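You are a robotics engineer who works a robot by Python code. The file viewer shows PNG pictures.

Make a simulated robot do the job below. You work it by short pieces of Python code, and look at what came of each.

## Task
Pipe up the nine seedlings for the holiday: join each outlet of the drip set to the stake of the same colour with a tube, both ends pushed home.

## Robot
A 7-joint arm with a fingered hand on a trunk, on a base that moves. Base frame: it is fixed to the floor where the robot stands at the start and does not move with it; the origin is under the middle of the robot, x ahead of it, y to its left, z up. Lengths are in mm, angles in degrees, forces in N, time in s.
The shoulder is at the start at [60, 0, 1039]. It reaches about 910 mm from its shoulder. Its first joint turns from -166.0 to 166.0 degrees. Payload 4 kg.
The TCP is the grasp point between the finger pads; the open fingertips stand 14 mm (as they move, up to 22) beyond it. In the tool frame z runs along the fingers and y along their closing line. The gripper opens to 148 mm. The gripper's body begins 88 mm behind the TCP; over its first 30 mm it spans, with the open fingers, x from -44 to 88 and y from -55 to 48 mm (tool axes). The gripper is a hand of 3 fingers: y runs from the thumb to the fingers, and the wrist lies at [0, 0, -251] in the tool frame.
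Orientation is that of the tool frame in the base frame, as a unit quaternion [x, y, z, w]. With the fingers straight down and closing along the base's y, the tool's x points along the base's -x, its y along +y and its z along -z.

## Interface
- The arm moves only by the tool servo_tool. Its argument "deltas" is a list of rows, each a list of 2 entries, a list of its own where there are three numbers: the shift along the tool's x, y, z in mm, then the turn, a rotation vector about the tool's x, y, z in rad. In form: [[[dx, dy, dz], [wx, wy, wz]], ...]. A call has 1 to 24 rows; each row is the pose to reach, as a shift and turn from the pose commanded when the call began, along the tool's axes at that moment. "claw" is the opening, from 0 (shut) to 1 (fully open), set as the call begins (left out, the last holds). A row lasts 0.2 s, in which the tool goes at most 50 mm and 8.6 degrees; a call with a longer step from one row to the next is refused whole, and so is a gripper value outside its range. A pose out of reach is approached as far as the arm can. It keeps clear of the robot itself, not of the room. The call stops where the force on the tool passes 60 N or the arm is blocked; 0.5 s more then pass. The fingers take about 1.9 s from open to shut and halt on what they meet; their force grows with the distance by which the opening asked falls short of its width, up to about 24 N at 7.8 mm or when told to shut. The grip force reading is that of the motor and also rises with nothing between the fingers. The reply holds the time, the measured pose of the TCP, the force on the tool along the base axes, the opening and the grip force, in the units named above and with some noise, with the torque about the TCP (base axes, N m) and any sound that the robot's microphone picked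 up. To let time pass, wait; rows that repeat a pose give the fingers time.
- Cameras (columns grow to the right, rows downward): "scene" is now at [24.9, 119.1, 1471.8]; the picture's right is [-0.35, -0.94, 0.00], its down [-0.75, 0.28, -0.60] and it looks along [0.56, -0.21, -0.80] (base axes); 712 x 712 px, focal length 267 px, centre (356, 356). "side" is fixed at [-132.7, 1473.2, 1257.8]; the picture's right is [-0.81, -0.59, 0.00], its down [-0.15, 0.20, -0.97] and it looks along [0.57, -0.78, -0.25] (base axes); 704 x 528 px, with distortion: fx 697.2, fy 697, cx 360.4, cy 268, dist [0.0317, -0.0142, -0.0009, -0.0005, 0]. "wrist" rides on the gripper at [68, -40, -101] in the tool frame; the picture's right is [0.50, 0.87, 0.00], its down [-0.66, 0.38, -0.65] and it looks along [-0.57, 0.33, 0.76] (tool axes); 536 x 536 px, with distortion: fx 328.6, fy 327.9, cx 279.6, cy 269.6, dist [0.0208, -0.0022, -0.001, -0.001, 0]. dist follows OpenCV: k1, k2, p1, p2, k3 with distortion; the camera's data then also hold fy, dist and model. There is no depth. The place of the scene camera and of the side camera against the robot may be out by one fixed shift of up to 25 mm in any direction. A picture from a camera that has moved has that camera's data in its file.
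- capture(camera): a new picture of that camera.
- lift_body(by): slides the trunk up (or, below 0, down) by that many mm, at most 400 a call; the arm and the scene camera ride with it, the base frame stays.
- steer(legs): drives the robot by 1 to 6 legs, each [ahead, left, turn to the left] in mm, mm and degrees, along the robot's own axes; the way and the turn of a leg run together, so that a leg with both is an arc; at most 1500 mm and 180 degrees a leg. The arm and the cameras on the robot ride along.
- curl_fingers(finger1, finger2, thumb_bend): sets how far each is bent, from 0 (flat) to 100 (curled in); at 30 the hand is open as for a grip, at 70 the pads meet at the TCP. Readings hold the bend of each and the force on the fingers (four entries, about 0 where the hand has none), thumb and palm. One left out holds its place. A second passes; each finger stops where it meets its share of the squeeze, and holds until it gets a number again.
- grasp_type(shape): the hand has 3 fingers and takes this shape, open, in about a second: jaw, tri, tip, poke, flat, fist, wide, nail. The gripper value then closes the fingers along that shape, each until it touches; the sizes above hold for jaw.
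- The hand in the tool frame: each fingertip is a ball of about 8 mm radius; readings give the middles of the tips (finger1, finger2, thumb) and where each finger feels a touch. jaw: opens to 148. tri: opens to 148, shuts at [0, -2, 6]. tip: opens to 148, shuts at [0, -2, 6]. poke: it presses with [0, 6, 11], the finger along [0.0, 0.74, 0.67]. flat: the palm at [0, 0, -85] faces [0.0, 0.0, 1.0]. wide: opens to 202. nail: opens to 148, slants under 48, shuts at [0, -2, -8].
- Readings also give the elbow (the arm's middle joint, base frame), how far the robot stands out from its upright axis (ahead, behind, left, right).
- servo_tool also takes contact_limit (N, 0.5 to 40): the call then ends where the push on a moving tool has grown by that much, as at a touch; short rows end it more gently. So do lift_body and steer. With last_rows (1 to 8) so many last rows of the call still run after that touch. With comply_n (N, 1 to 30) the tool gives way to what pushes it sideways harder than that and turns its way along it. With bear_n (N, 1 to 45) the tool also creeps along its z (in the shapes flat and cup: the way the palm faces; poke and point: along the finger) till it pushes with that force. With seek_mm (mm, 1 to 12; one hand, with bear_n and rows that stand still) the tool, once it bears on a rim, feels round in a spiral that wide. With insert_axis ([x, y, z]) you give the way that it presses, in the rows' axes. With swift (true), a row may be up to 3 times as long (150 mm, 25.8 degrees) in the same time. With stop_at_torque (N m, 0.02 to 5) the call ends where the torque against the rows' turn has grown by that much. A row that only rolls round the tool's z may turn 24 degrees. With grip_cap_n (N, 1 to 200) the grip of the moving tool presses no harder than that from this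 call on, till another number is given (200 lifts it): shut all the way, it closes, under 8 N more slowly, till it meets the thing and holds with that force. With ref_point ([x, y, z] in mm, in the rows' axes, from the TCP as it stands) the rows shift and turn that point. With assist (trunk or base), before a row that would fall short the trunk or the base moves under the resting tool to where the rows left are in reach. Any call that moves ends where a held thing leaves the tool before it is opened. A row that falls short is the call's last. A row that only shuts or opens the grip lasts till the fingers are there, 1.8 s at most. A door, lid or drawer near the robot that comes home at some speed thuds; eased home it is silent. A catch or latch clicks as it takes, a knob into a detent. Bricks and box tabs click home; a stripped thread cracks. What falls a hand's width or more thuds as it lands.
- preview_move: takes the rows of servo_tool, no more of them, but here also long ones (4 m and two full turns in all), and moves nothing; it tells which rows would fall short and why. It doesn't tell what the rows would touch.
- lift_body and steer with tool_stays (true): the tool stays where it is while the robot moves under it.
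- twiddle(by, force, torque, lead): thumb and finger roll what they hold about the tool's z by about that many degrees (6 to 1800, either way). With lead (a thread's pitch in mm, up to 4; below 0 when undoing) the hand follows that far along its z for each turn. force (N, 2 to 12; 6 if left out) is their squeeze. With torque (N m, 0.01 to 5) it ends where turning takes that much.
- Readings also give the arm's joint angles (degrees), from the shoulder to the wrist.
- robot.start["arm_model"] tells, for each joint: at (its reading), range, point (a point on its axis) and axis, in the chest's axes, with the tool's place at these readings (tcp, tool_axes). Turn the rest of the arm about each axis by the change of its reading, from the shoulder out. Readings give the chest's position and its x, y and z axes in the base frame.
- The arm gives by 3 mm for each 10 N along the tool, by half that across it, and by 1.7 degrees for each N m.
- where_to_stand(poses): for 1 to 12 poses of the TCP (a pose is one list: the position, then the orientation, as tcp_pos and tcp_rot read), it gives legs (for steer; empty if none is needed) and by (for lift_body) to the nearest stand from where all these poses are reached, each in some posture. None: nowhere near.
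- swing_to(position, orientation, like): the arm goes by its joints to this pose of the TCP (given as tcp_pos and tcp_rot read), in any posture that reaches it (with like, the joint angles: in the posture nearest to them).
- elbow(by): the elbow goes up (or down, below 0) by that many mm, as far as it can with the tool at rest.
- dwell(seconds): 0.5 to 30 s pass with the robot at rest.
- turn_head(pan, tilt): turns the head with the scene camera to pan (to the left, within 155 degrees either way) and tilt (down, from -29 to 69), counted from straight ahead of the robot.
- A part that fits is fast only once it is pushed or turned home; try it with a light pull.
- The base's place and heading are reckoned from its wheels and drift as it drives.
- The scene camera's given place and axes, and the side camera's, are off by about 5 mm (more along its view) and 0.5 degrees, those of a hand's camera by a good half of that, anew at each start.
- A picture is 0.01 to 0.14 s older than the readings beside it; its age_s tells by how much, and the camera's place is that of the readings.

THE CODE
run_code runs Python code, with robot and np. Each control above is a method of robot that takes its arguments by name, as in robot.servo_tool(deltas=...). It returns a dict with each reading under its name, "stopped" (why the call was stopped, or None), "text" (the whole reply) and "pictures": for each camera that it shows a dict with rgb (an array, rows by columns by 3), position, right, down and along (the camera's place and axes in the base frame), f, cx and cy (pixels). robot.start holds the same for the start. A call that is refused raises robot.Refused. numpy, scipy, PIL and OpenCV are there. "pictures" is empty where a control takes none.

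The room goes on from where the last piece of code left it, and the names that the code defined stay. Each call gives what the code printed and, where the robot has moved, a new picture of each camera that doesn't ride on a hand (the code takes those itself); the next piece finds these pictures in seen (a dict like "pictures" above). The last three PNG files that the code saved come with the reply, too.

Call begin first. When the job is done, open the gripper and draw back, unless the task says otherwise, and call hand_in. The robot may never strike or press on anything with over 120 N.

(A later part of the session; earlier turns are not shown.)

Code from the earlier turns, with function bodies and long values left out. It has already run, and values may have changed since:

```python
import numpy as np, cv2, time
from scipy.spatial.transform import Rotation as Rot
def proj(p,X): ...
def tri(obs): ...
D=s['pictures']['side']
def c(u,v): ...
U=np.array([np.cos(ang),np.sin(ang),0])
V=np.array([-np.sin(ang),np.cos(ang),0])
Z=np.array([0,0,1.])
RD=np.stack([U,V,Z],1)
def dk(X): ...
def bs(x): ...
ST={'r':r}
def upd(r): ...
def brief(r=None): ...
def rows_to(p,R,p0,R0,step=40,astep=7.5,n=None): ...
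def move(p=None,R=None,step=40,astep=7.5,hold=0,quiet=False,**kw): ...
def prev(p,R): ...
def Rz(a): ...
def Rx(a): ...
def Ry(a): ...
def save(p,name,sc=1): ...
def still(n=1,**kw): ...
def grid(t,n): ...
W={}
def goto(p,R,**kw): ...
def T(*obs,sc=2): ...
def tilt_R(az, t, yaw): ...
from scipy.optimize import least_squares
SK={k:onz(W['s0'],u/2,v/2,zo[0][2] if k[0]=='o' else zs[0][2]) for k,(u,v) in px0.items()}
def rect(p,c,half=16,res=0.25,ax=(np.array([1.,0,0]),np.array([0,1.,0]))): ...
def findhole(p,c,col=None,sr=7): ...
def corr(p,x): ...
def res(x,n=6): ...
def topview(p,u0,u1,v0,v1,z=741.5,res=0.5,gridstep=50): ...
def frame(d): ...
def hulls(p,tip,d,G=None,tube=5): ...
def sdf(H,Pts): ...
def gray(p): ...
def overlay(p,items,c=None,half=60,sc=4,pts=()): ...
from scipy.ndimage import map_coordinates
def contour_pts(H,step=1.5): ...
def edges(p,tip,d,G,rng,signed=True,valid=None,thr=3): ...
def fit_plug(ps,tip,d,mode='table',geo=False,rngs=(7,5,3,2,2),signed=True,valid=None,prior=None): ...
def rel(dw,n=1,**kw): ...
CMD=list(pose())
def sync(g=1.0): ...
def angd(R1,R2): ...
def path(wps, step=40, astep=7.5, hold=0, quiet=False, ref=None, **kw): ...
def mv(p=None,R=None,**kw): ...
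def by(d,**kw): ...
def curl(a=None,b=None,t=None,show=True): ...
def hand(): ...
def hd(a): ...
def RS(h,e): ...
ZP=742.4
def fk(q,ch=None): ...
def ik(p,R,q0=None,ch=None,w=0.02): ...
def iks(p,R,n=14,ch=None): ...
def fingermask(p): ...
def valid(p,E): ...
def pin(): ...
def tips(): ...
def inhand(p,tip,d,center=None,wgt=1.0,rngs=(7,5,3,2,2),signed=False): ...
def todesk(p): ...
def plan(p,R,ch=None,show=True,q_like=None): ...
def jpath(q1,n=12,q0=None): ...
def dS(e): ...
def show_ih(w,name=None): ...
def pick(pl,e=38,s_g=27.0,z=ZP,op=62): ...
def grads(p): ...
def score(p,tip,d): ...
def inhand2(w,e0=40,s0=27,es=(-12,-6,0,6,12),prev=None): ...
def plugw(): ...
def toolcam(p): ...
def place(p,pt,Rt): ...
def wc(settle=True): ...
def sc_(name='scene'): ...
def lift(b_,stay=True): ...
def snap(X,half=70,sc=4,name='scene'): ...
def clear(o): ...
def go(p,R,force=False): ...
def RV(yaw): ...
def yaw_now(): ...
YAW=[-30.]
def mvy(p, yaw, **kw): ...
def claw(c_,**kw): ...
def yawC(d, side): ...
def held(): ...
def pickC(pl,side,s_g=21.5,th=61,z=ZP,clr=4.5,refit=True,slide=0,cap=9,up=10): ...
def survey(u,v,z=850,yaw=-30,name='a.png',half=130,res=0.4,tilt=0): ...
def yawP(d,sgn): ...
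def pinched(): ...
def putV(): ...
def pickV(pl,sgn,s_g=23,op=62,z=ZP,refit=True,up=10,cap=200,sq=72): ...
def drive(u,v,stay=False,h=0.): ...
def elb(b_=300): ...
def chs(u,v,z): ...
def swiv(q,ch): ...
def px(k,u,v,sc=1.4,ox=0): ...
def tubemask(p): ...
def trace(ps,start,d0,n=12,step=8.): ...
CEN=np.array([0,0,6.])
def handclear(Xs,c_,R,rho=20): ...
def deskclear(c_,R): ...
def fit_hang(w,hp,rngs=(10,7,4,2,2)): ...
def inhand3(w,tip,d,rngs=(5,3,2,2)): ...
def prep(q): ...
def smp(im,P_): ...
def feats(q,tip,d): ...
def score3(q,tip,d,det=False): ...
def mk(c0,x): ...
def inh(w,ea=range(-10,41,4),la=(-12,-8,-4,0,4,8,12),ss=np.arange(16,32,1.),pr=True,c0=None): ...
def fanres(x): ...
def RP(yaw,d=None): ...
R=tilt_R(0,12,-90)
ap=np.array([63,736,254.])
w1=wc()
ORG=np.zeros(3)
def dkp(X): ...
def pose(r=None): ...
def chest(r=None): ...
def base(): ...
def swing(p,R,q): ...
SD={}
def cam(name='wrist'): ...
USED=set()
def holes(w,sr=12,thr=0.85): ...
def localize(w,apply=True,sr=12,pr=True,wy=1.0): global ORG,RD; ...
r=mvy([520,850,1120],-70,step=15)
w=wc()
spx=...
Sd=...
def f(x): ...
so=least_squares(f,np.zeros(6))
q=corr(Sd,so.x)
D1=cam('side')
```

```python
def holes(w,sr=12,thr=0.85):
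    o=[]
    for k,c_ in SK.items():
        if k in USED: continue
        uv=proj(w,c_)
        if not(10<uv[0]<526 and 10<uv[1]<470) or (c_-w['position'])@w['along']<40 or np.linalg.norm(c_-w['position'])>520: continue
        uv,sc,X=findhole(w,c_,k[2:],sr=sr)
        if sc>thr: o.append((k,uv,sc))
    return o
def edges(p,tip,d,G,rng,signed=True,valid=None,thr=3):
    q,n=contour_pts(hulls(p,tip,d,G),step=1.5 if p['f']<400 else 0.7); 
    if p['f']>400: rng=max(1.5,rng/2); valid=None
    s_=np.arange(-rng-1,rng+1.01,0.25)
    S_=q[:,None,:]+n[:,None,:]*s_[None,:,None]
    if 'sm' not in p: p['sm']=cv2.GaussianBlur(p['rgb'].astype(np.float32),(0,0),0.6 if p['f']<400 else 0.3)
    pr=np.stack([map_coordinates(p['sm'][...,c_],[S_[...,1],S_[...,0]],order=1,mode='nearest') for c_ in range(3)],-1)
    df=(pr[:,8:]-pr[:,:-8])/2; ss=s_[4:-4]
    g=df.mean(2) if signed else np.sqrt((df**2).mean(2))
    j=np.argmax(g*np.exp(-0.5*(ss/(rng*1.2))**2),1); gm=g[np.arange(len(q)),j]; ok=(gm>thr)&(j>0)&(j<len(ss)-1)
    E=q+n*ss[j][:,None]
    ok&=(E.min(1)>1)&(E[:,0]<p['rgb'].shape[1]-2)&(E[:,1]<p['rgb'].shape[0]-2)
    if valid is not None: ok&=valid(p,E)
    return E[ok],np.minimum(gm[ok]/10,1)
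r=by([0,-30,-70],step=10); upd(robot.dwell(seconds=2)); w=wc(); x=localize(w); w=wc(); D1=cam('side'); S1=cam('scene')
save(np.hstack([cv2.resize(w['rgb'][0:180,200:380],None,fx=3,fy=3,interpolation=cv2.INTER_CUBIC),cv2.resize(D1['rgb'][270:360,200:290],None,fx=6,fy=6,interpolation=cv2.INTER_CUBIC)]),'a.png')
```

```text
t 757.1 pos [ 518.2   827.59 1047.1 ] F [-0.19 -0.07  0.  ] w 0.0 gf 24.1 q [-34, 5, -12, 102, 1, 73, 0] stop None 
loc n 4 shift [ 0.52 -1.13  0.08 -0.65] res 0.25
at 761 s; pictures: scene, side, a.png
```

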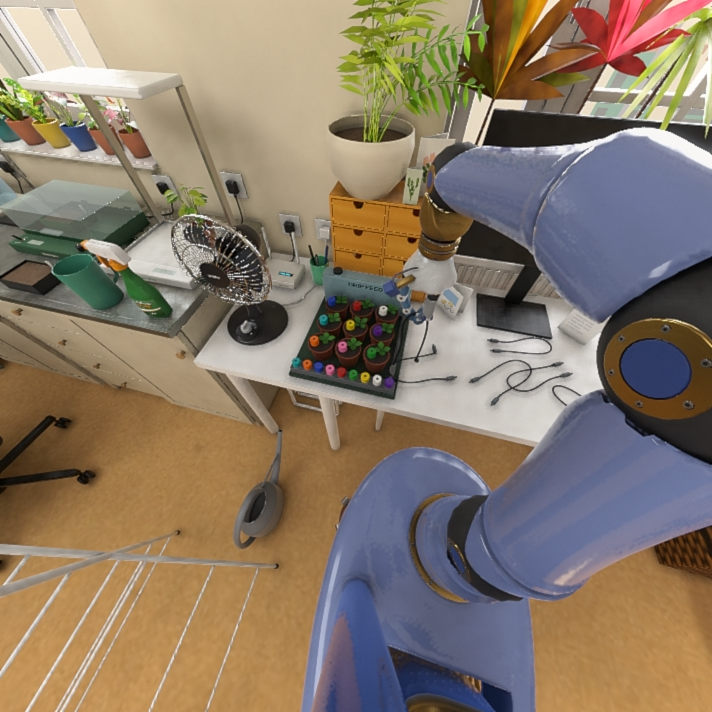

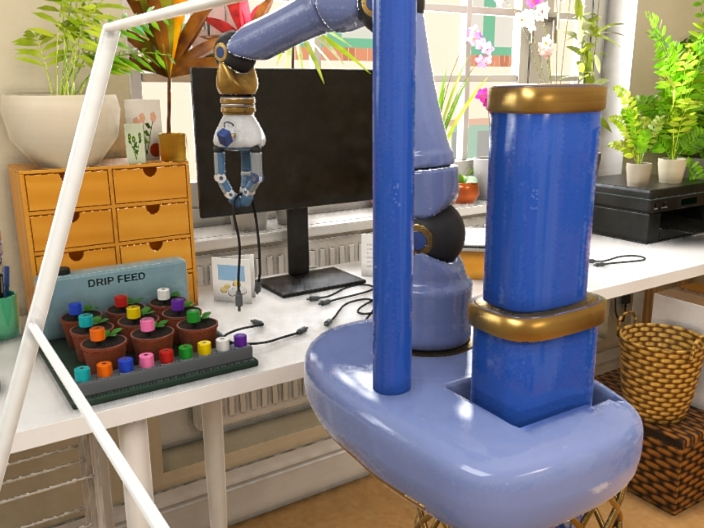

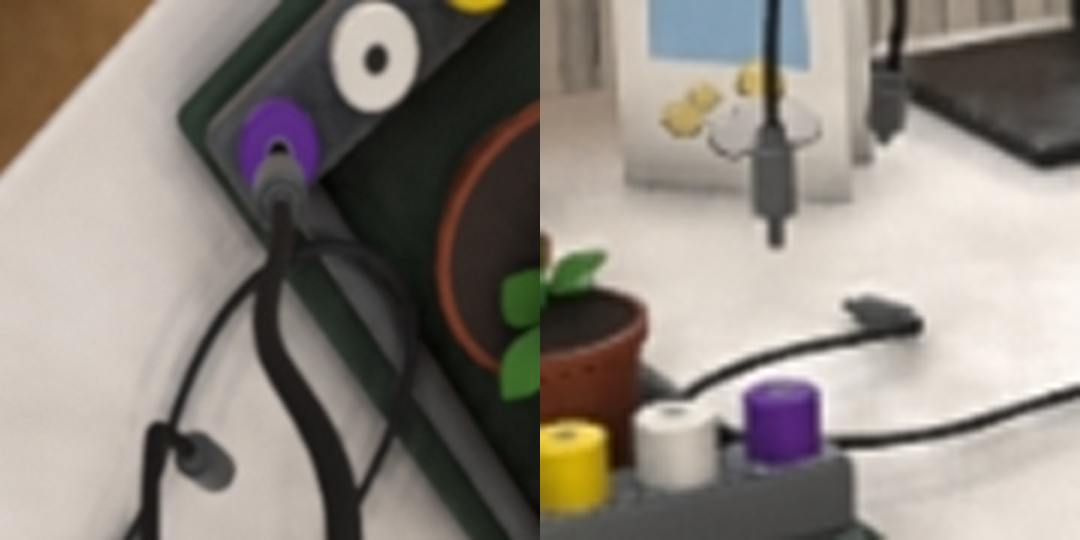

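```python
tp=tri([(w,292.4,52),(D1,239,310.7)]); bt=tri([(w,294,67.3),(D1,238.4,290.4)]); print(tp,bt)
dp=fit_plug([w,D1],tp[0],tp[0]-bt[0],mode='free',signed=False,rngs=(2,2,2)); print(dp)
t=[overlay(w,[dp[:2]],half=30,sc=6),overlay(D1,[dp[:2]],half=30,sc=6)]
tg=SK['o_purple']+[0,0,6]; dl=tg-dp[0]
r=by(dl,step=6); upd(robot.dwell(seconds=3)); w=wc(); D1=cam('side')
dp=fit_plug([w,D1],dp[0]+dl,dp[1],mode='free',signed=False,rngs=(3,2,2)); print(dp[0]-SK['o_purple'],dp[1],dp[3])
t+=[overlay(w,[dp[:2]],half=30,sc=6,pts=[SK['o_purple']]),overlay(D1,[dp[:2]],half=30,sc=6,pts=[SK['o_purple']])]
save(grid(t,4),'a.png')
```

```text
(array([494.17, 855.44, 842.03]), [0.4, 0.4]) (array([497.26, 853.19, 880.  ]), [0.4, 0.4])
(array([495.28, 855.  , 841.45]), array([-0.11,  0.08, -0.99]), array([10.8 , 32.3 , 38.6 ,  2.75,  6.4 ,  4.2 ]), (0.06, [39, 53]))
t 762.4 pos [ 523.    825.14 1007.72] F [-0.06 -0.67  0.2 ] w 0.0 gf 23.9 q [-33, 7, -12, 107, 2, 66, -1] stop None 
[ 1.43 -1.18  6.8 ] [ 0.    0.03 -1.  ] (0.21, [40, 48])
at 766 s; pictures: scene, side, a.png
```

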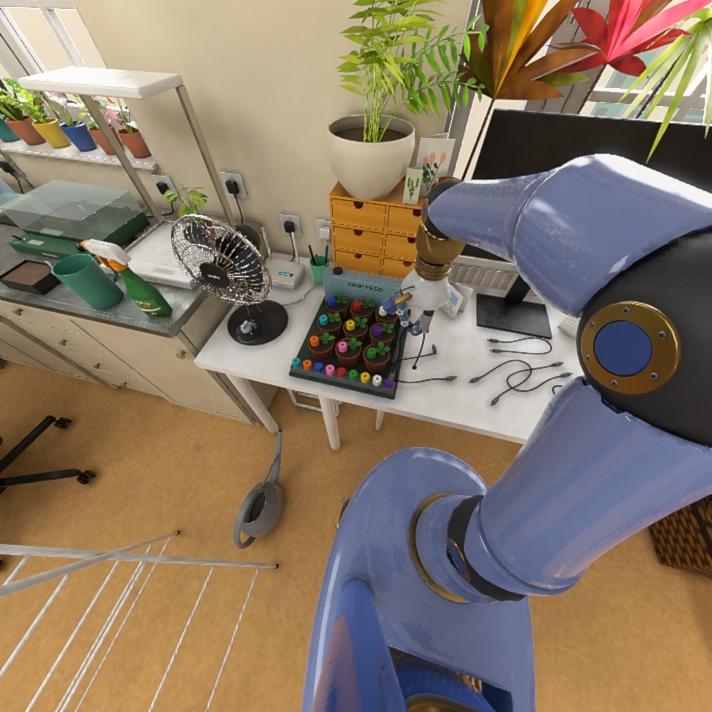

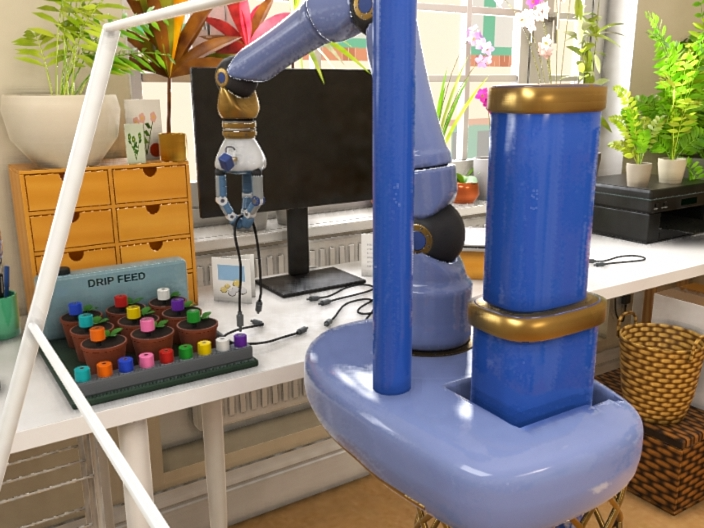

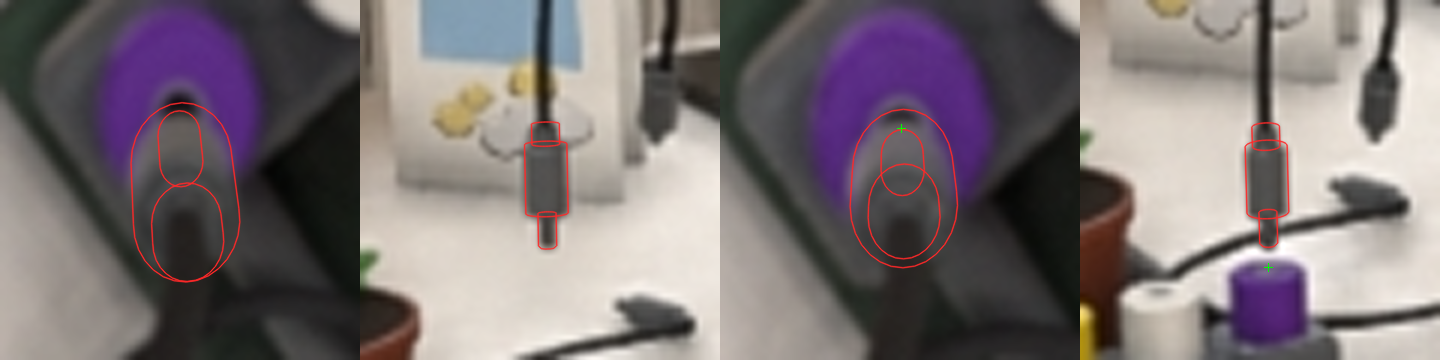

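```python
t=[]
r=by([-0.7,0.6,0],quiet=True)
for dz in (-7,-4,-4,-5):
    r=by([0,0,dz],step=1,quiet=True); upd(robot.dwell(seconds=1)); D1=cam('side'); t.append(overlay(D1,[],c=proj(D1,SK['o_purple']+[0,0,18]),half=22,sc=8))
save(grid(t,4),'a.png')
```

```text
at 780 s; pictures: scene, side, a.png
```

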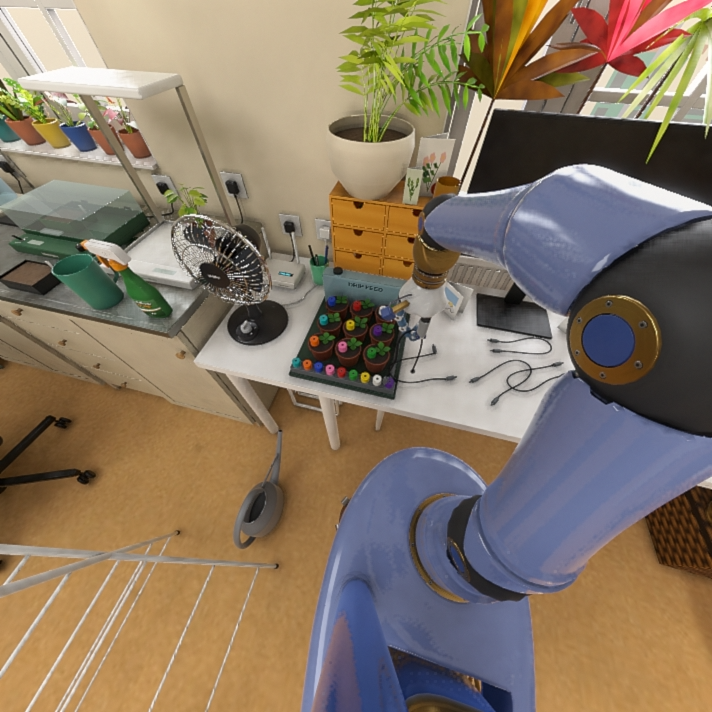

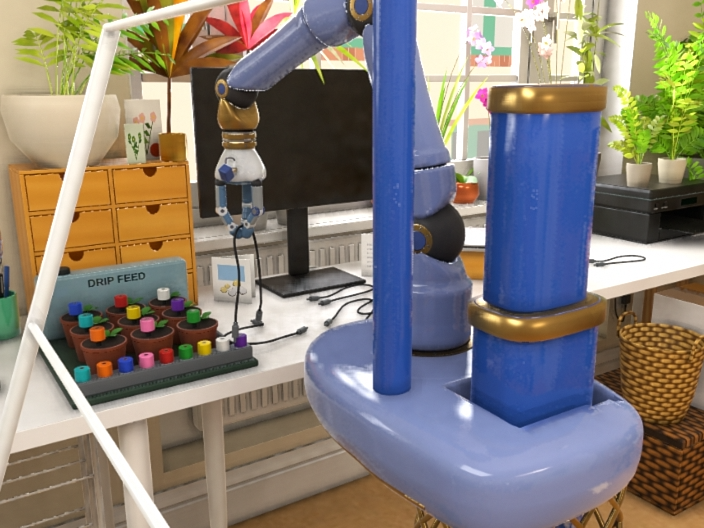

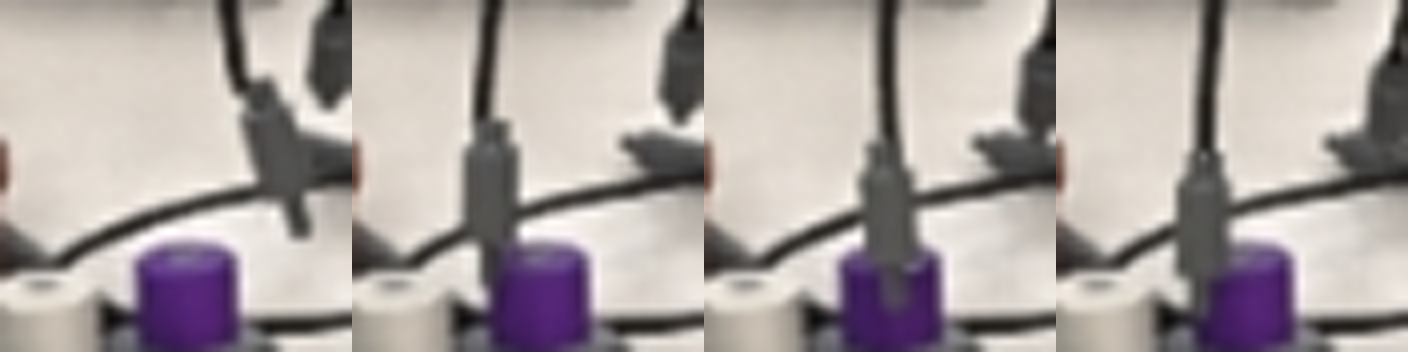

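```python
r=by([-15,0,100],step=12,quiet=True)
r=mvy([745,790,1000],-180,step=15); upd(robot.dwell(seconds=1.5))
r=path([([745,790,945],None),([742,750,880],None),([740,680,810],None),([738,615,770],None)],step=12)
r=mv([738,610,757],step=3,contact_limit=2)
w1=wc(); claw(0.3); 
r=by([0,-8,90],step=10)
survey(680,690,z=900,half=170,res=0.5)
```

```text
t 786.5 pos [ 742.67  789.46 1001.92] F [ 0.01 -0.32 -0.1 ] w 0.0 gf 24.5 q [-23, 48, -29, 48, 21, 88, 91] stop None 
t 795.0 pos [739.48 614.54 769.02] F [ 0.14  0.48 -0.2 ] w 0.0 gf 24.0 q [-8, 59, -25, 71, 26, 56, 68] stop None 
t 796.8 pos [738.07 610.14 756.72] F [ 0.07 -0.19  0.1 ] w 0.0 gf 24.2 q [-7, 60, -25, 71, 26, 55, 67] stop None 
t 801.9 pos [738.93 602.33 846.62] F [0.34 0.24 0.6 ] w 43.3 gf 0.0 q [-8, 52, -27, 69, 24, 64, 68] stop None
at 809 s; pictures: scene, side, a.png
```

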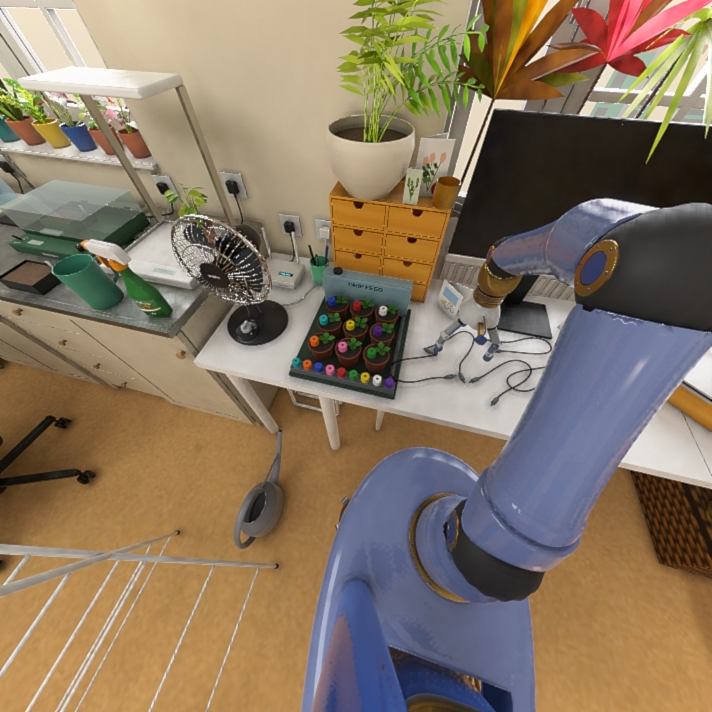

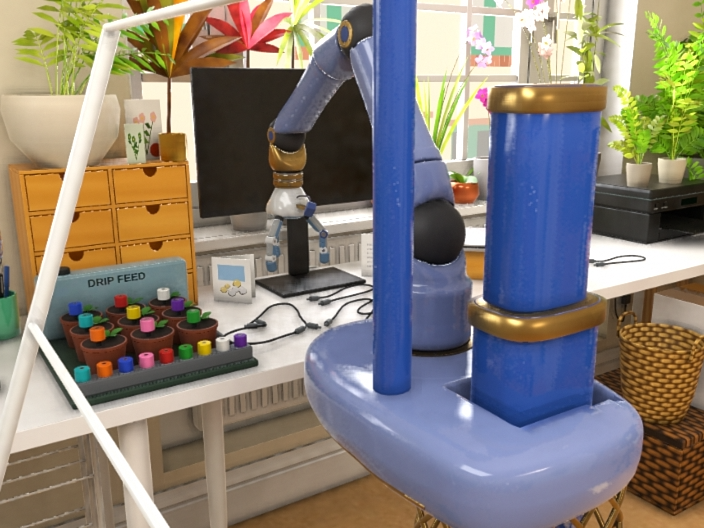

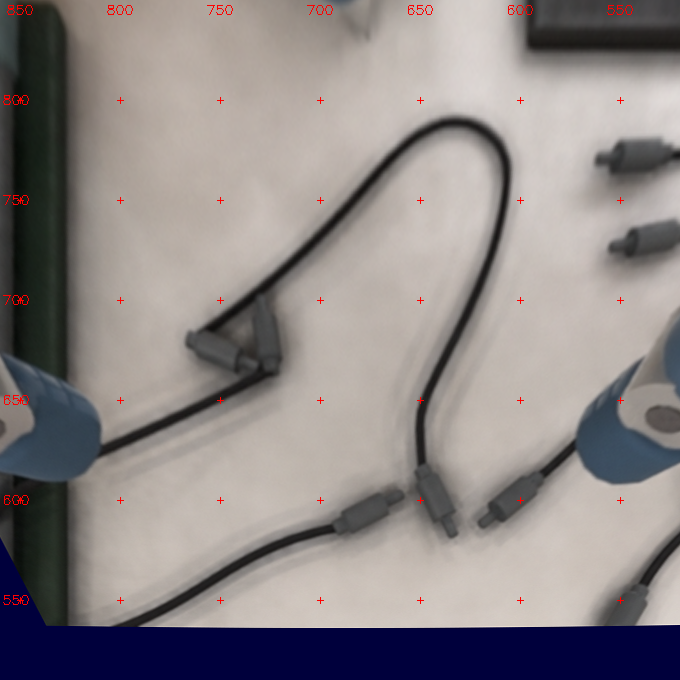

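```python
import time, inspect
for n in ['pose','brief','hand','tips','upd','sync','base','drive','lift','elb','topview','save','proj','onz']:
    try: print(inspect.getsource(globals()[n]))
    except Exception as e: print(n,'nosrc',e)
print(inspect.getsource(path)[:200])
print(ST['r']['text'])
save(cam('scene'),'s.png'); save(cam('side'),'d.png'); save(cam('wrist'),'w.png')
```

```text
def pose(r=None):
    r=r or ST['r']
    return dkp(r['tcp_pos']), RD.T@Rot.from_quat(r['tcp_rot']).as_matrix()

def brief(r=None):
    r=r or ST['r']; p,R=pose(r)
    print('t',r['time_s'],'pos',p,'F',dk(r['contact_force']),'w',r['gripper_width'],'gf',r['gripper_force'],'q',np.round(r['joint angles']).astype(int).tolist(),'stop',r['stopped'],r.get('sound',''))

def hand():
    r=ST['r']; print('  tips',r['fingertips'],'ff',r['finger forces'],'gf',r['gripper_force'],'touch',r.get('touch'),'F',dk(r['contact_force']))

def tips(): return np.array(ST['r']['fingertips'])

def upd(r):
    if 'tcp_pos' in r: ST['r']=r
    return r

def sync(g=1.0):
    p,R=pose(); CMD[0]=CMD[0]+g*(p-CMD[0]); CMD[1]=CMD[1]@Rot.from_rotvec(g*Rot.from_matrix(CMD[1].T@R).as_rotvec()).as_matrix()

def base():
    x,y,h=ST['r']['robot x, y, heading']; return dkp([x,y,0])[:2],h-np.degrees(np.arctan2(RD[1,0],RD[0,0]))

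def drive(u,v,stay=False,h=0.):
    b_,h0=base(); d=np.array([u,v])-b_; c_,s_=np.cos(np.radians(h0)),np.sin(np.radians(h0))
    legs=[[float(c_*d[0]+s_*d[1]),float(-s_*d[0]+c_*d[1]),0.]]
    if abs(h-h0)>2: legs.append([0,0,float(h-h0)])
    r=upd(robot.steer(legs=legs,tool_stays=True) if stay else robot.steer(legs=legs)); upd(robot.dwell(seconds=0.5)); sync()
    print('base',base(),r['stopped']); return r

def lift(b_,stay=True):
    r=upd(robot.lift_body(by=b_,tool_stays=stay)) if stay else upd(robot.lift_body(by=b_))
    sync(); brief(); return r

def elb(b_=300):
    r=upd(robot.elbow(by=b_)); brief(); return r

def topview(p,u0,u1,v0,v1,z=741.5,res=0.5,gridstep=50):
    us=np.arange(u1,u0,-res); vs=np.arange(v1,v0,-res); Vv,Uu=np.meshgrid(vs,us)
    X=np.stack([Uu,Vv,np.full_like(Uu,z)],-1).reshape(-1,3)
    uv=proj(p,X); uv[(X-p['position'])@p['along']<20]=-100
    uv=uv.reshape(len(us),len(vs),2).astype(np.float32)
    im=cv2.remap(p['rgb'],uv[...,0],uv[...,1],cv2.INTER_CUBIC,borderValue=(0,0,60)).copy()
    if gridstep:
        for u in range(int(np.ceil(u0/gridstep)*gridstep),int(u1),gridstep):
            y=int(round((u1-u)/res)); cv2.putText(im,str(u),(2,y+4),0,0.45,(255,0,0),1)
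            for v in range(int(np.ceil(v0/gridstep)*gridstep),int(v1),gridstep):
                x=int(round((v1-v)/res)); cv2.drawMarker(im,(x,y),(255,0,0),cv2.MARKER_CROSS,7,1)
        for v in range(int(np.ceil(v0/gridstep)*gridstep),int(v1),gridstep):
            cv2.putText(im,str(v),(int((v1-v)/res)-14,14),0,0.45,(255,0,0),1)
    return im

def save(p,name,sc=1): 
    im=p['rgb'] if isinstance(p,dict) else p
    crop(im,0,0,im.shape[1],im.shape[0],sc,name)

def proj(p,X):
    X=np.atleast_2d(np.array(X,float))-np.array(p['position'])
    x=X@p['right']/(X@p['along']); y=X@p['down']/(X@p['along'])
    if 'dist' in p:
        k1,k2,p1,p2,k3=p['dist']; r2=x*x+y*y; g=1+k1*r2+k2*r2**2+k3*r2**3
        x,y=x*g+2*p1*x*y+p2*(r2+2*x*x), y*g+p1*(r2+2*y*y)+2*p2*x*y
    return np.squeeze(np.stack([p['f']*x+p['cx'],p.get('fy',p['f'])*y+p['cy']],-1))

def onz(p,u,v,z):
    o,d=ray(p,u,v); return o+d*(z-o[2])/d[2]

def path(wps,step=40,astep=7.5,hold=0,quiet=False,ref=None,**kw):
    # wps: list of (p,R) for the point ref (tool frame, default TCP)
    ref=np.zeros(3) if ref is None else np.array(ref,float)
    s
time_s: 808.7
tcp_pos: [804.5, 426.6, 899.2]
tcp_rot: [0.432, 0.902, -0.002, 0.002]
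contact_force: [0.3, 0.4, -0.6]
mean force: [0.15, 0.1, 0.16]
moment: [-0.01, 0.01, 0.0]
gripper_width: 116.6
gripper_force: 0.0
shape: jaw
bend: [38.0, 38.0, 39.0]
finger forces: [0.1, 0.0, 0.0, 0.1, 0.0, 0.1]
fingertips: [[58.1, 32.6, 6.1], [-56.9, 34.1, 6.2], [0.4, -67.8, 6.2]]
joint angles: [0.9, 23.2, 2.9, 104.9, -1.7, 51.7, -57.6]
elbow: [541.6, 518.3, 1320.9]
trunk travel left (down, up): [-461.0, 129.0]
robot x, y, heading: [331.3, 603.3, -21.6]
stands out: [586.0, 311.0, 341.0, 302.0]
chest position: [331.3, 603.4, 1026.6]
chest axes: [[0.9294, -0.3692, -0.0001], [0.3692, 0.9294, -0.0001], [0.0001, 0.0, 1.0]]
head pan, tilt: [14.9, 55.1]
at 809 s; pictures: s.png, d.png, w.png
```

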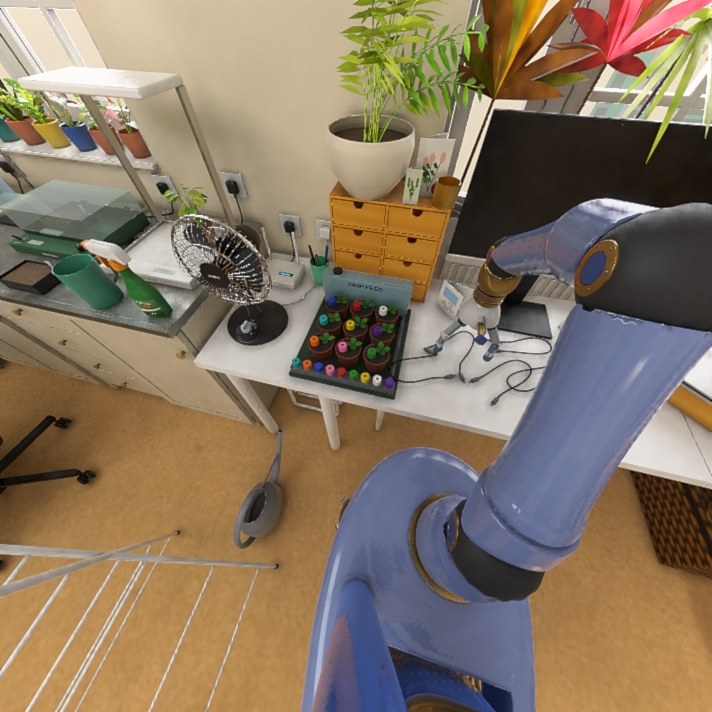

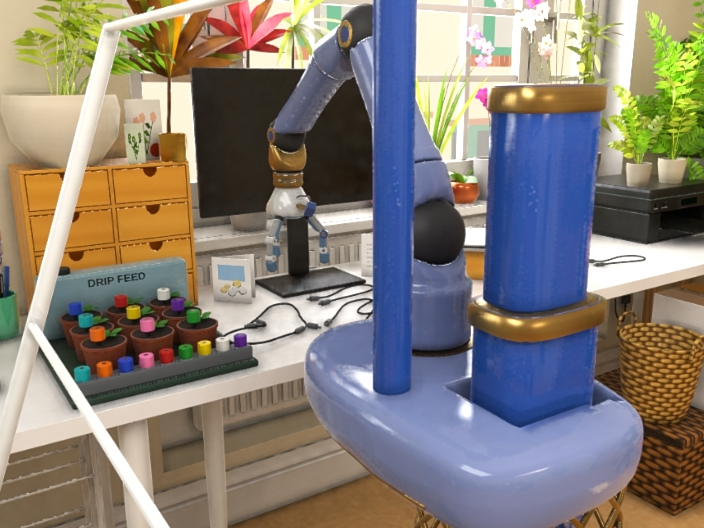

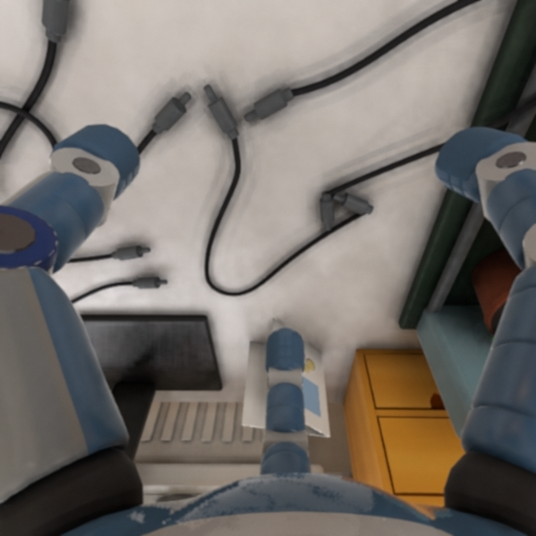

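```python
r=upd(robot.grasp_type(shape='nail'))
ims=[];NT={}
for c_ in (0.3,0.2,0.15,0.1,0.05,0.0):
    claw(c_,grip_cap_n=200); upd(robot.dwell(seconds=0.6)); T=tips(); NT[c_]=T
    print(c_,ST['r']['gripper_width'],'rho',np.hypot(T[:,0],T[:,1]).round(1),'z',T[:,2],ST['r']['bend'],ST['r']['finger forces'])
    if c_ in(0.2,0.1,0.0):
        w=cam('wrist'); ims.append(cv2.resize(w['rgb'][130:400,150:420],None,fx=1.6,fy=1.6,interpolation=cv2.INTER_CUBIC))
    if c_==0.1: sd=snap(pose()[0]+[0,0,30],half=45,sc=8,name='side')
save(np.hstack(ims),'w.png'); save(sd,'d.png')
claw(0.2)
```

```text
0.3 43.3 rho [30.4 30.1 29.2] z [-8.2 -8.6 -7.5] [62.0, 62.0, 51.0] [0.1, 0.1, 0.0, 0.0, 0.1, 0.1]
0.2 29.7 rho [21.9 22.2 23.2] z [-7.8 -7.9 -8.3] [67.0, 67.0, 55.0] [0.1, 0.0, 0.0, 0.1, 0.0, 0.1]
0.15 21.6 rho [20.1 19.  19.1] z [-8.  -8.7 -8.1] [70.0, 70.0, 57.0] [0.0, 0.1, 0.0, 0.1, 0.0, 0.0]
0.1 14.6 rho [15.4 16.7 14.5] z [-8.3 -7.9 -8.2] [71.0, 71.0, 59.0] [0.0, 0.0, 0.0, 0.0, 0.1, 0.1]
0.05 6.4 rho [11.3 11.1 11.2] z [-8.6 -7.7 -7.7] [73.0, 73.0, 62.0] [0.1, 0.1, 0.0, 0.0, 0.0, 0.0]
0.0 0.0 rho [7.5 6.2 4.9] z [-8.1 -8.4 -8.6] [75.0, 75.0, 65.0] [0.0, 0.0, 0.0, 0.0, 0.0, 0.0]
at 826 s; pictures: scene, side, w.png, d.png
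```

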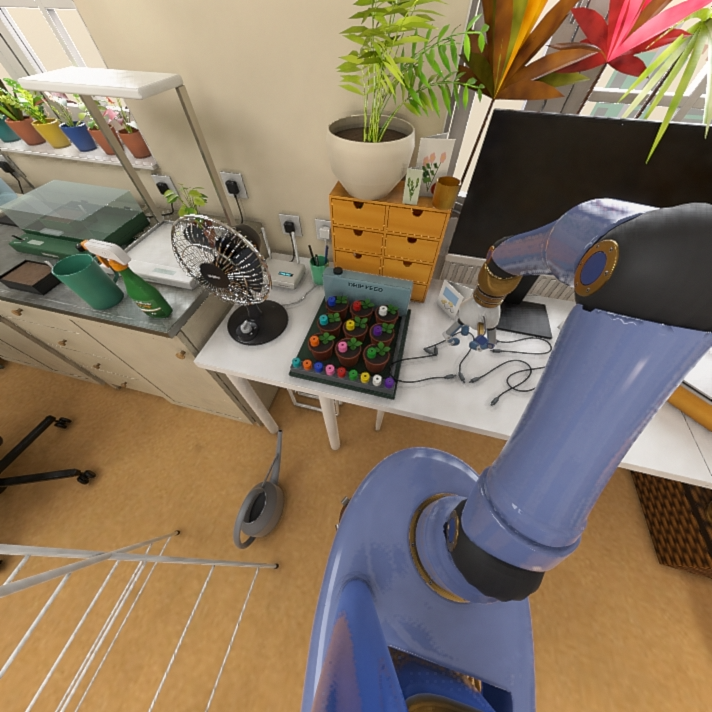

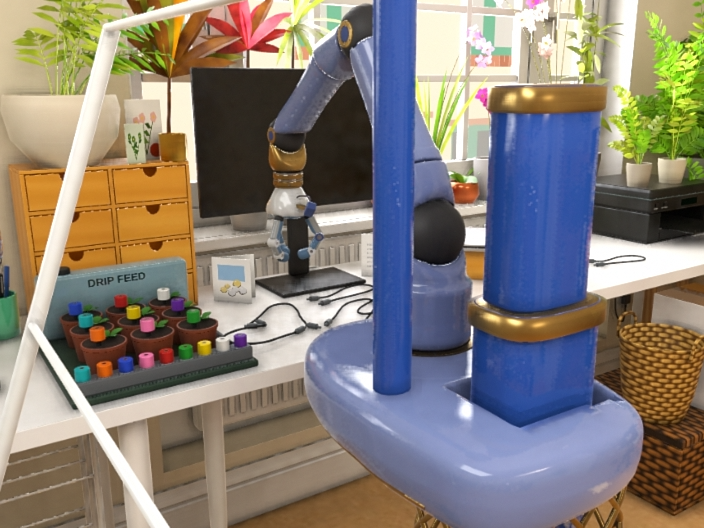

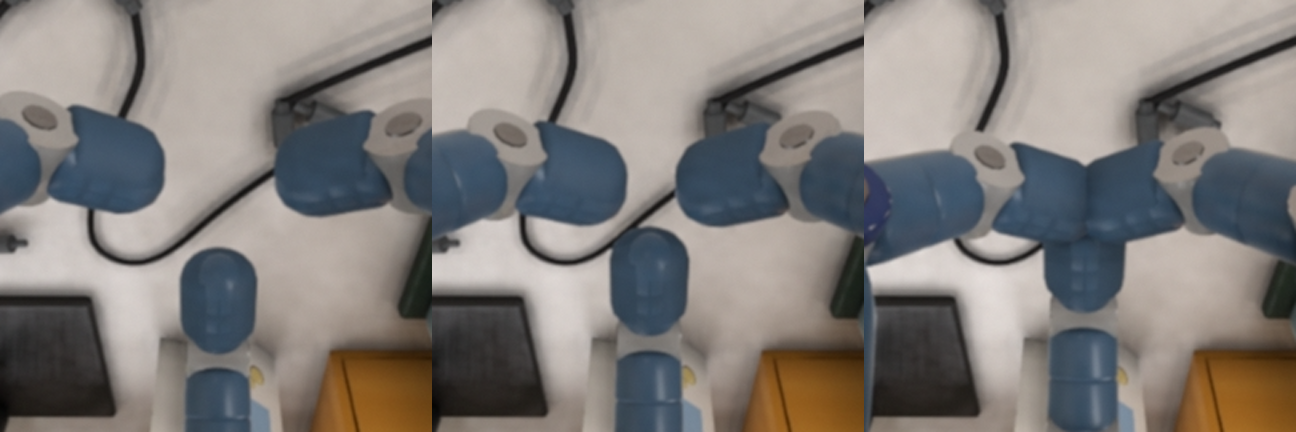

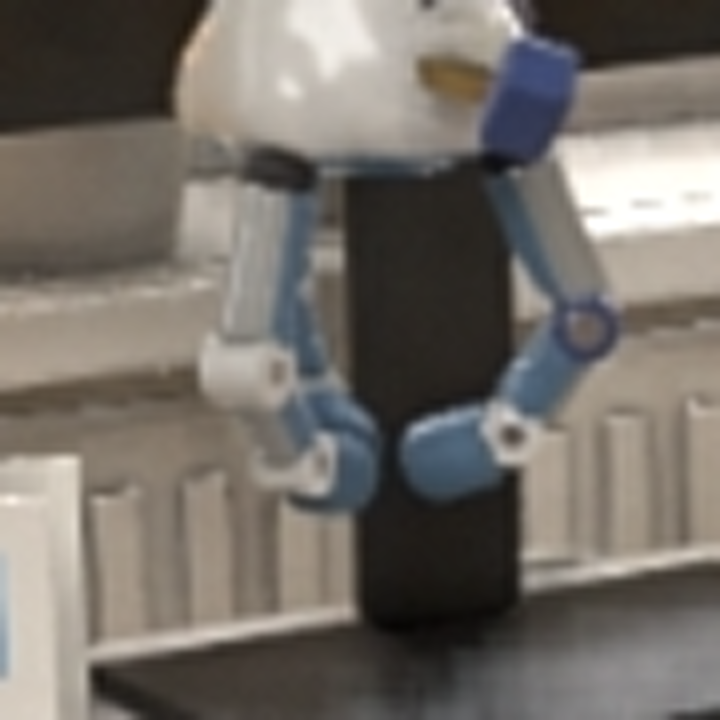

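```python
claw(0.5)
R=tilt_R(25,12,-65)
r=mv(np.array([598,642,790.]),R,quiet=True); YAW[0]=-65
claw(0.35)
w=wc(); 
pl=fit_plug([W['a']],[582,633,ZP],hd(-155),valid=valid); print(pl)
pl2=fit_plug([w],pl[0],pl[1],valid=valid); print(pl2)
save(np.hstack([overlay(W['a'],[pl[:2]],half=50,sc=5),overlay(w,[pl2[:2]],half=50,sc=5)]),'p.png'); save(w,'w.png')
```

```text
(array([581.8 , 633.13, 742.4 ]), array([-0.9 , -0.43,  0.  ]), array([10.8 , 32.3 , 38.6 ,  2.75,  6.4 ,  4.2 ]), (0.16, [87]))
(array([581.28, 632.22, 742.4 ]), array([-0.9 , -0.44,  0.  ]), array([10.8 , 32.3 , 38.6 ,  2.75,  6.4 ,  4.2 ]), (0.19, [115]))
at 832 s; pictures: scene, side, p.png, w.png
```

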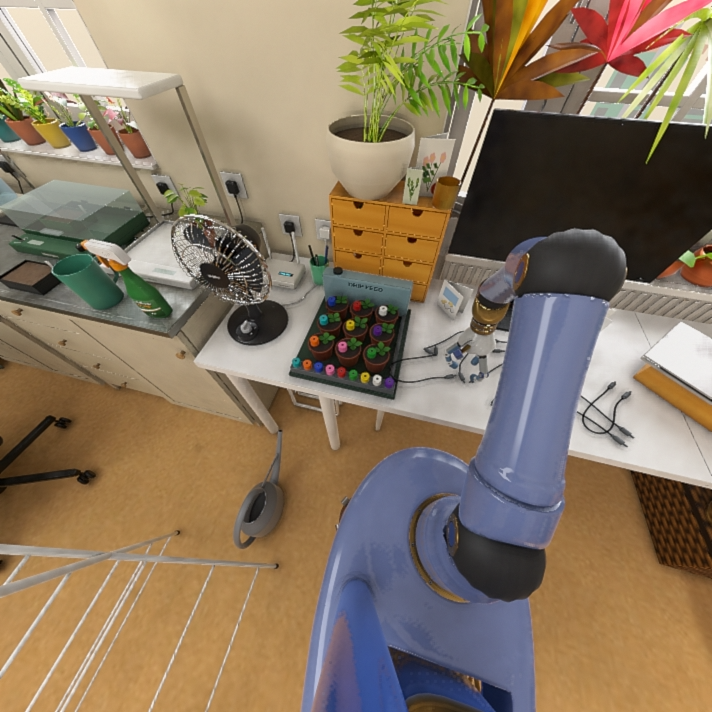

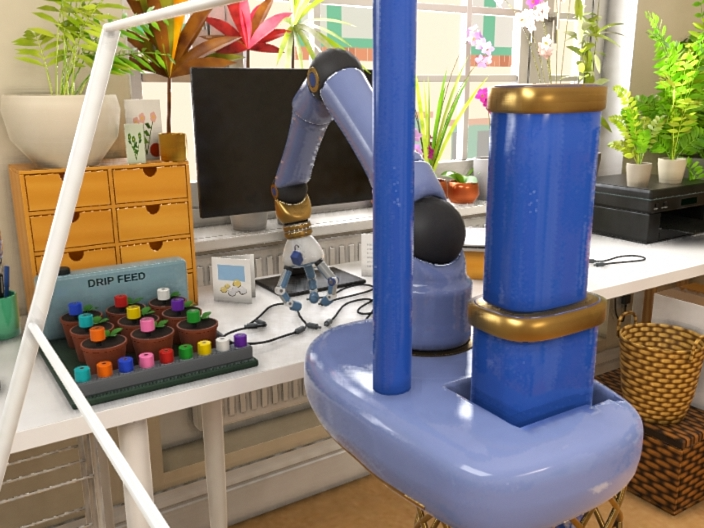

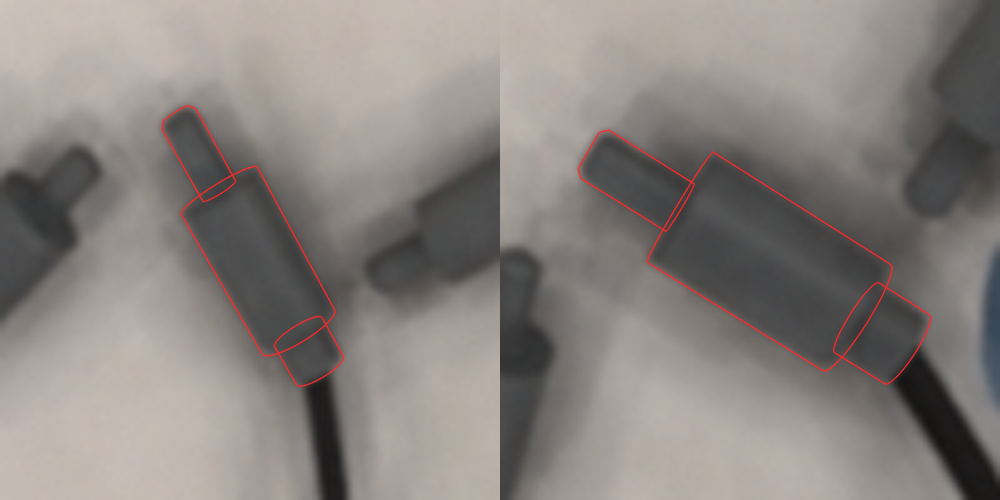

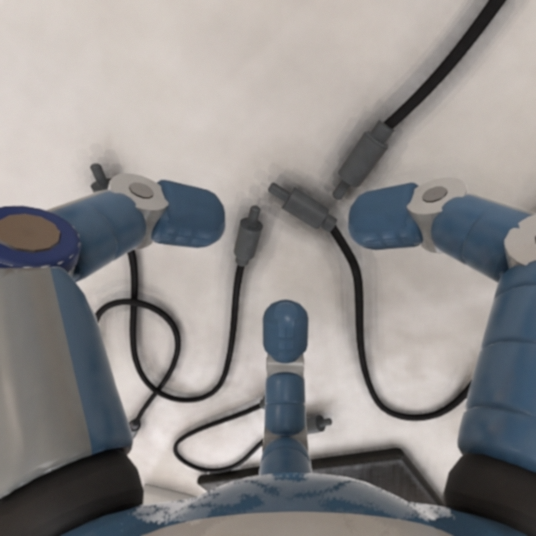

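```python
by([0,0,20],quiet=True)
mvy([548,550,800],-127,quiet=True)
w=wc(); save(w,'w.png')
tp=np.array([545,552,ZP])+21*hd(143)
pl=fit_plug([w],tp,hd(143),valid=valid,rngs=(14,10,7,4,2,2)); print(pl)
save(np.hstack([overlay(w,[pl[:2]],half=50,sc=5)]),'p.png')
```

```text
(array([523.16, 558.24, 742.4 ]), array([-0.87,  0.49,  0.  ]), array([10.8 , 32.3 , 38.6 ,  2.75,  6.4 ,  4.2 ]), (0.24, [113]))
at 835 s; pictures: scene, side, w.png, p.png
```

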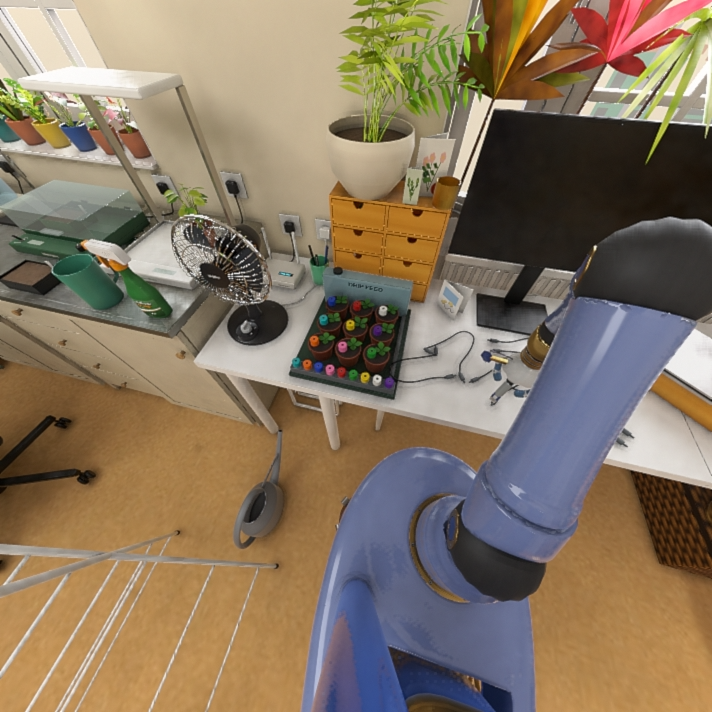

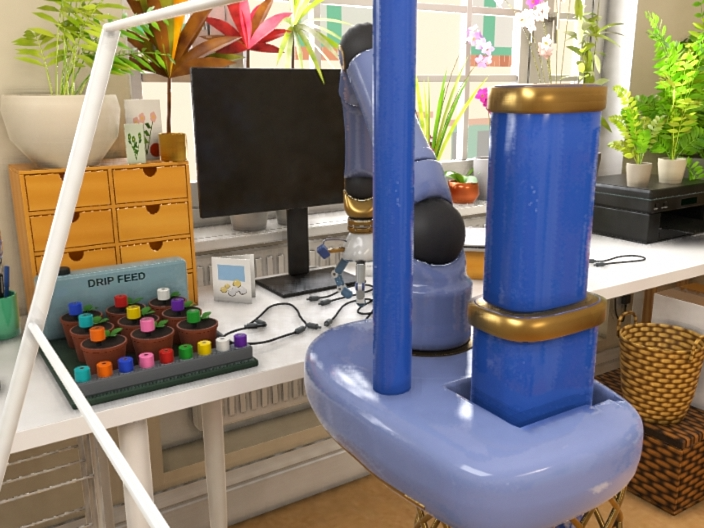

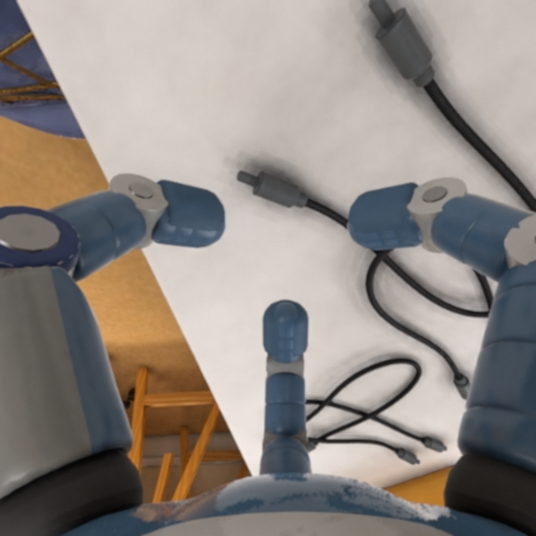

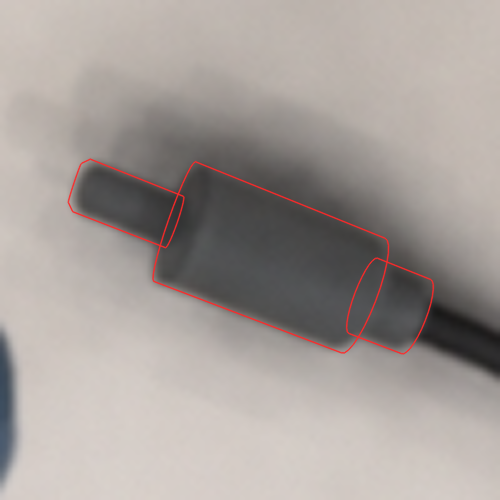

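```python
NC=np.array([0,0,-8.])
def hdg(d): return np.degrees(np.arctan2(d[1],d[0]))
def wy(y): return (y+55+180)%360-180-55
def zoom(w,sc=2.4,h=85,c=(285,265)): return cv2.resize(w['rgb'][c[1]-h:c[1]+h,c[0]-h:c[0]+h],None,fx=sc,fy=sc,interpolation=cv2.INTER_CUBIC)
def tile(ims,n=3):
    ims=list(ims); H_=max(i.shape[0] for i in ims); W_=max(i.shape[1] for i in ims)
    ims=[np.pad(i,((0,H_-i.shape[0]),(0,W_-i.shape[1]),(0,0))) for i in ims]
    while len(ims)%n and len(ims)>n: ims.append(np.zeros_like(ims[0]))
    return np.vstack([np.hstack(ims[i:i+n]) for i in range(0,len(ims),n)])
h=hdg(pl[1]); e=12; R=tilt_R(h+180,e,wy(h+90)); YAW[0]=wy(h+90)
g=pl[0]-21*pl[1]
mv(np.r_[g[:2],770],R,ref=NC,claw=0.2,quiet=True); upd(robot.dwell(seconds=0.5))
mv(np.r_[g[:2],757],R,ref=NC,step=8,quiet=True)
ims=[zoom(wc())]
r=mv(np.r_[g[:2],742],R,ref=NC,step=1.0,contact_limit=2.5); hand()
ims.append(zoom(cam('wrist')))
for c_ in (0.14,0.10,0.05,0.0):
    r=still(4,claw=c_,grip_cap_n=5); brief(); hand(); ims.append(zoom(cam('wrist')))
save(tile(ims),'p.png')
```

```text
t 841.2 pos [541.31 549.53 736.92] F [-0.61  0.19  1.2 ] w 28.2 gf 0.1 q [8, 45, -15, 106, 18, 44, -6] stop stopped in row 14: the force on the tool changed by as much as was asked; the commanded pose now lies on the row's line, as far along as the tool got 
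  tips [[19.1, 10.8, -8.1], [-18.7, 11.9, -7.6], [0.1, -22.3, -8.2]] ff [0.0, 0.1, 0.0, 0.1, 1.1, 0.1] gf 0.1 touch [None, None, [0.0, -17.3, -0.1]] F [-0.61  0.19  1.2 ]
t 843.8 pos [539.75 548.83 738.52] F [-0.67 -0.47  3.2 ] w 19.0 gf 1.1 q [8, 45, -15, 106, 18, 44, -6] stop None 
  tips [[13.1, 7.7, -8.9], [-14.1, 8.1, -9.2], [-0.2, -16.3, -9.8]] ff [0.3, 0.5, 0.0, 0.0, 2.7, 0.0] gf 1.1 touch [None, [-6.8, 9.3, -9.2], [-0.5, -11.1, -2.7]] F [-0.67 -0.47  3.2 ]
t 845.7 pos [541.13 549.14 737.82] F [ 0.17 -0.15  1.4 ] w 17.3 gf 5.3 q [8, 45, -15, 106, 18, 44, -6] stop None 
  tips [[13.1, 7.7, -8.9], [-12.9, 6.8, -9.0], [-0.9, -16.0, -8.7]] ff [2.2, 2.5, 0.0, 0.1, 2.5, 0.1] gf 5.3 touch [[6.1, 6.6, -9.0], [-6.7, 7.9, -10.4], [-1.0, -10.0, -6.4]] F [ 0.17 -0.15  1.4 ]
t 847.6 pos [541.17 549.05 737.72] F [-0.45  0.04  1.5 ] w 17.2 gf 4.8 q [8, 45, -15, 106, 18, 44, -6] stop None 
  tips [[13.1, 7.7, -8.9], [-12.9, 6.8, -9.0], [-0.9, -16.0, -8.7]] ff [2.4, 2.4, 0.0, 0.0, 2.3, 0.0] gf 4.8 touch [[7.0, 7.2, -9.1], [-5.9, 7.0, -10.0], [0.1, -9.7, -6.3]] F [-0.45  0.04  1.5 ]
t 849.6 pos [541.17 549.05 737.72] F [-0.5   0.45 -0.2 ] w 17.2 gf 5.1 q [8, 45, -15, 106, 18, 44, -6] stop None 
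  tips [[13.1, 7.7, -8.9], [-12.9, 6.8, -9.0], [-0.9, -16.0, -8.7]] ff [2.3, 2.4, 0.0, 0.0, 2.2, 0.0] gf 5.1 touch [[6.6, 7.9, -8.7], [-5.9, 7.4, -9.6], [0.1, -10.0, -6.6]] F [-0.5   0.45 -0.2 ]
at 850 s; pictures: scene, side, p.png
```

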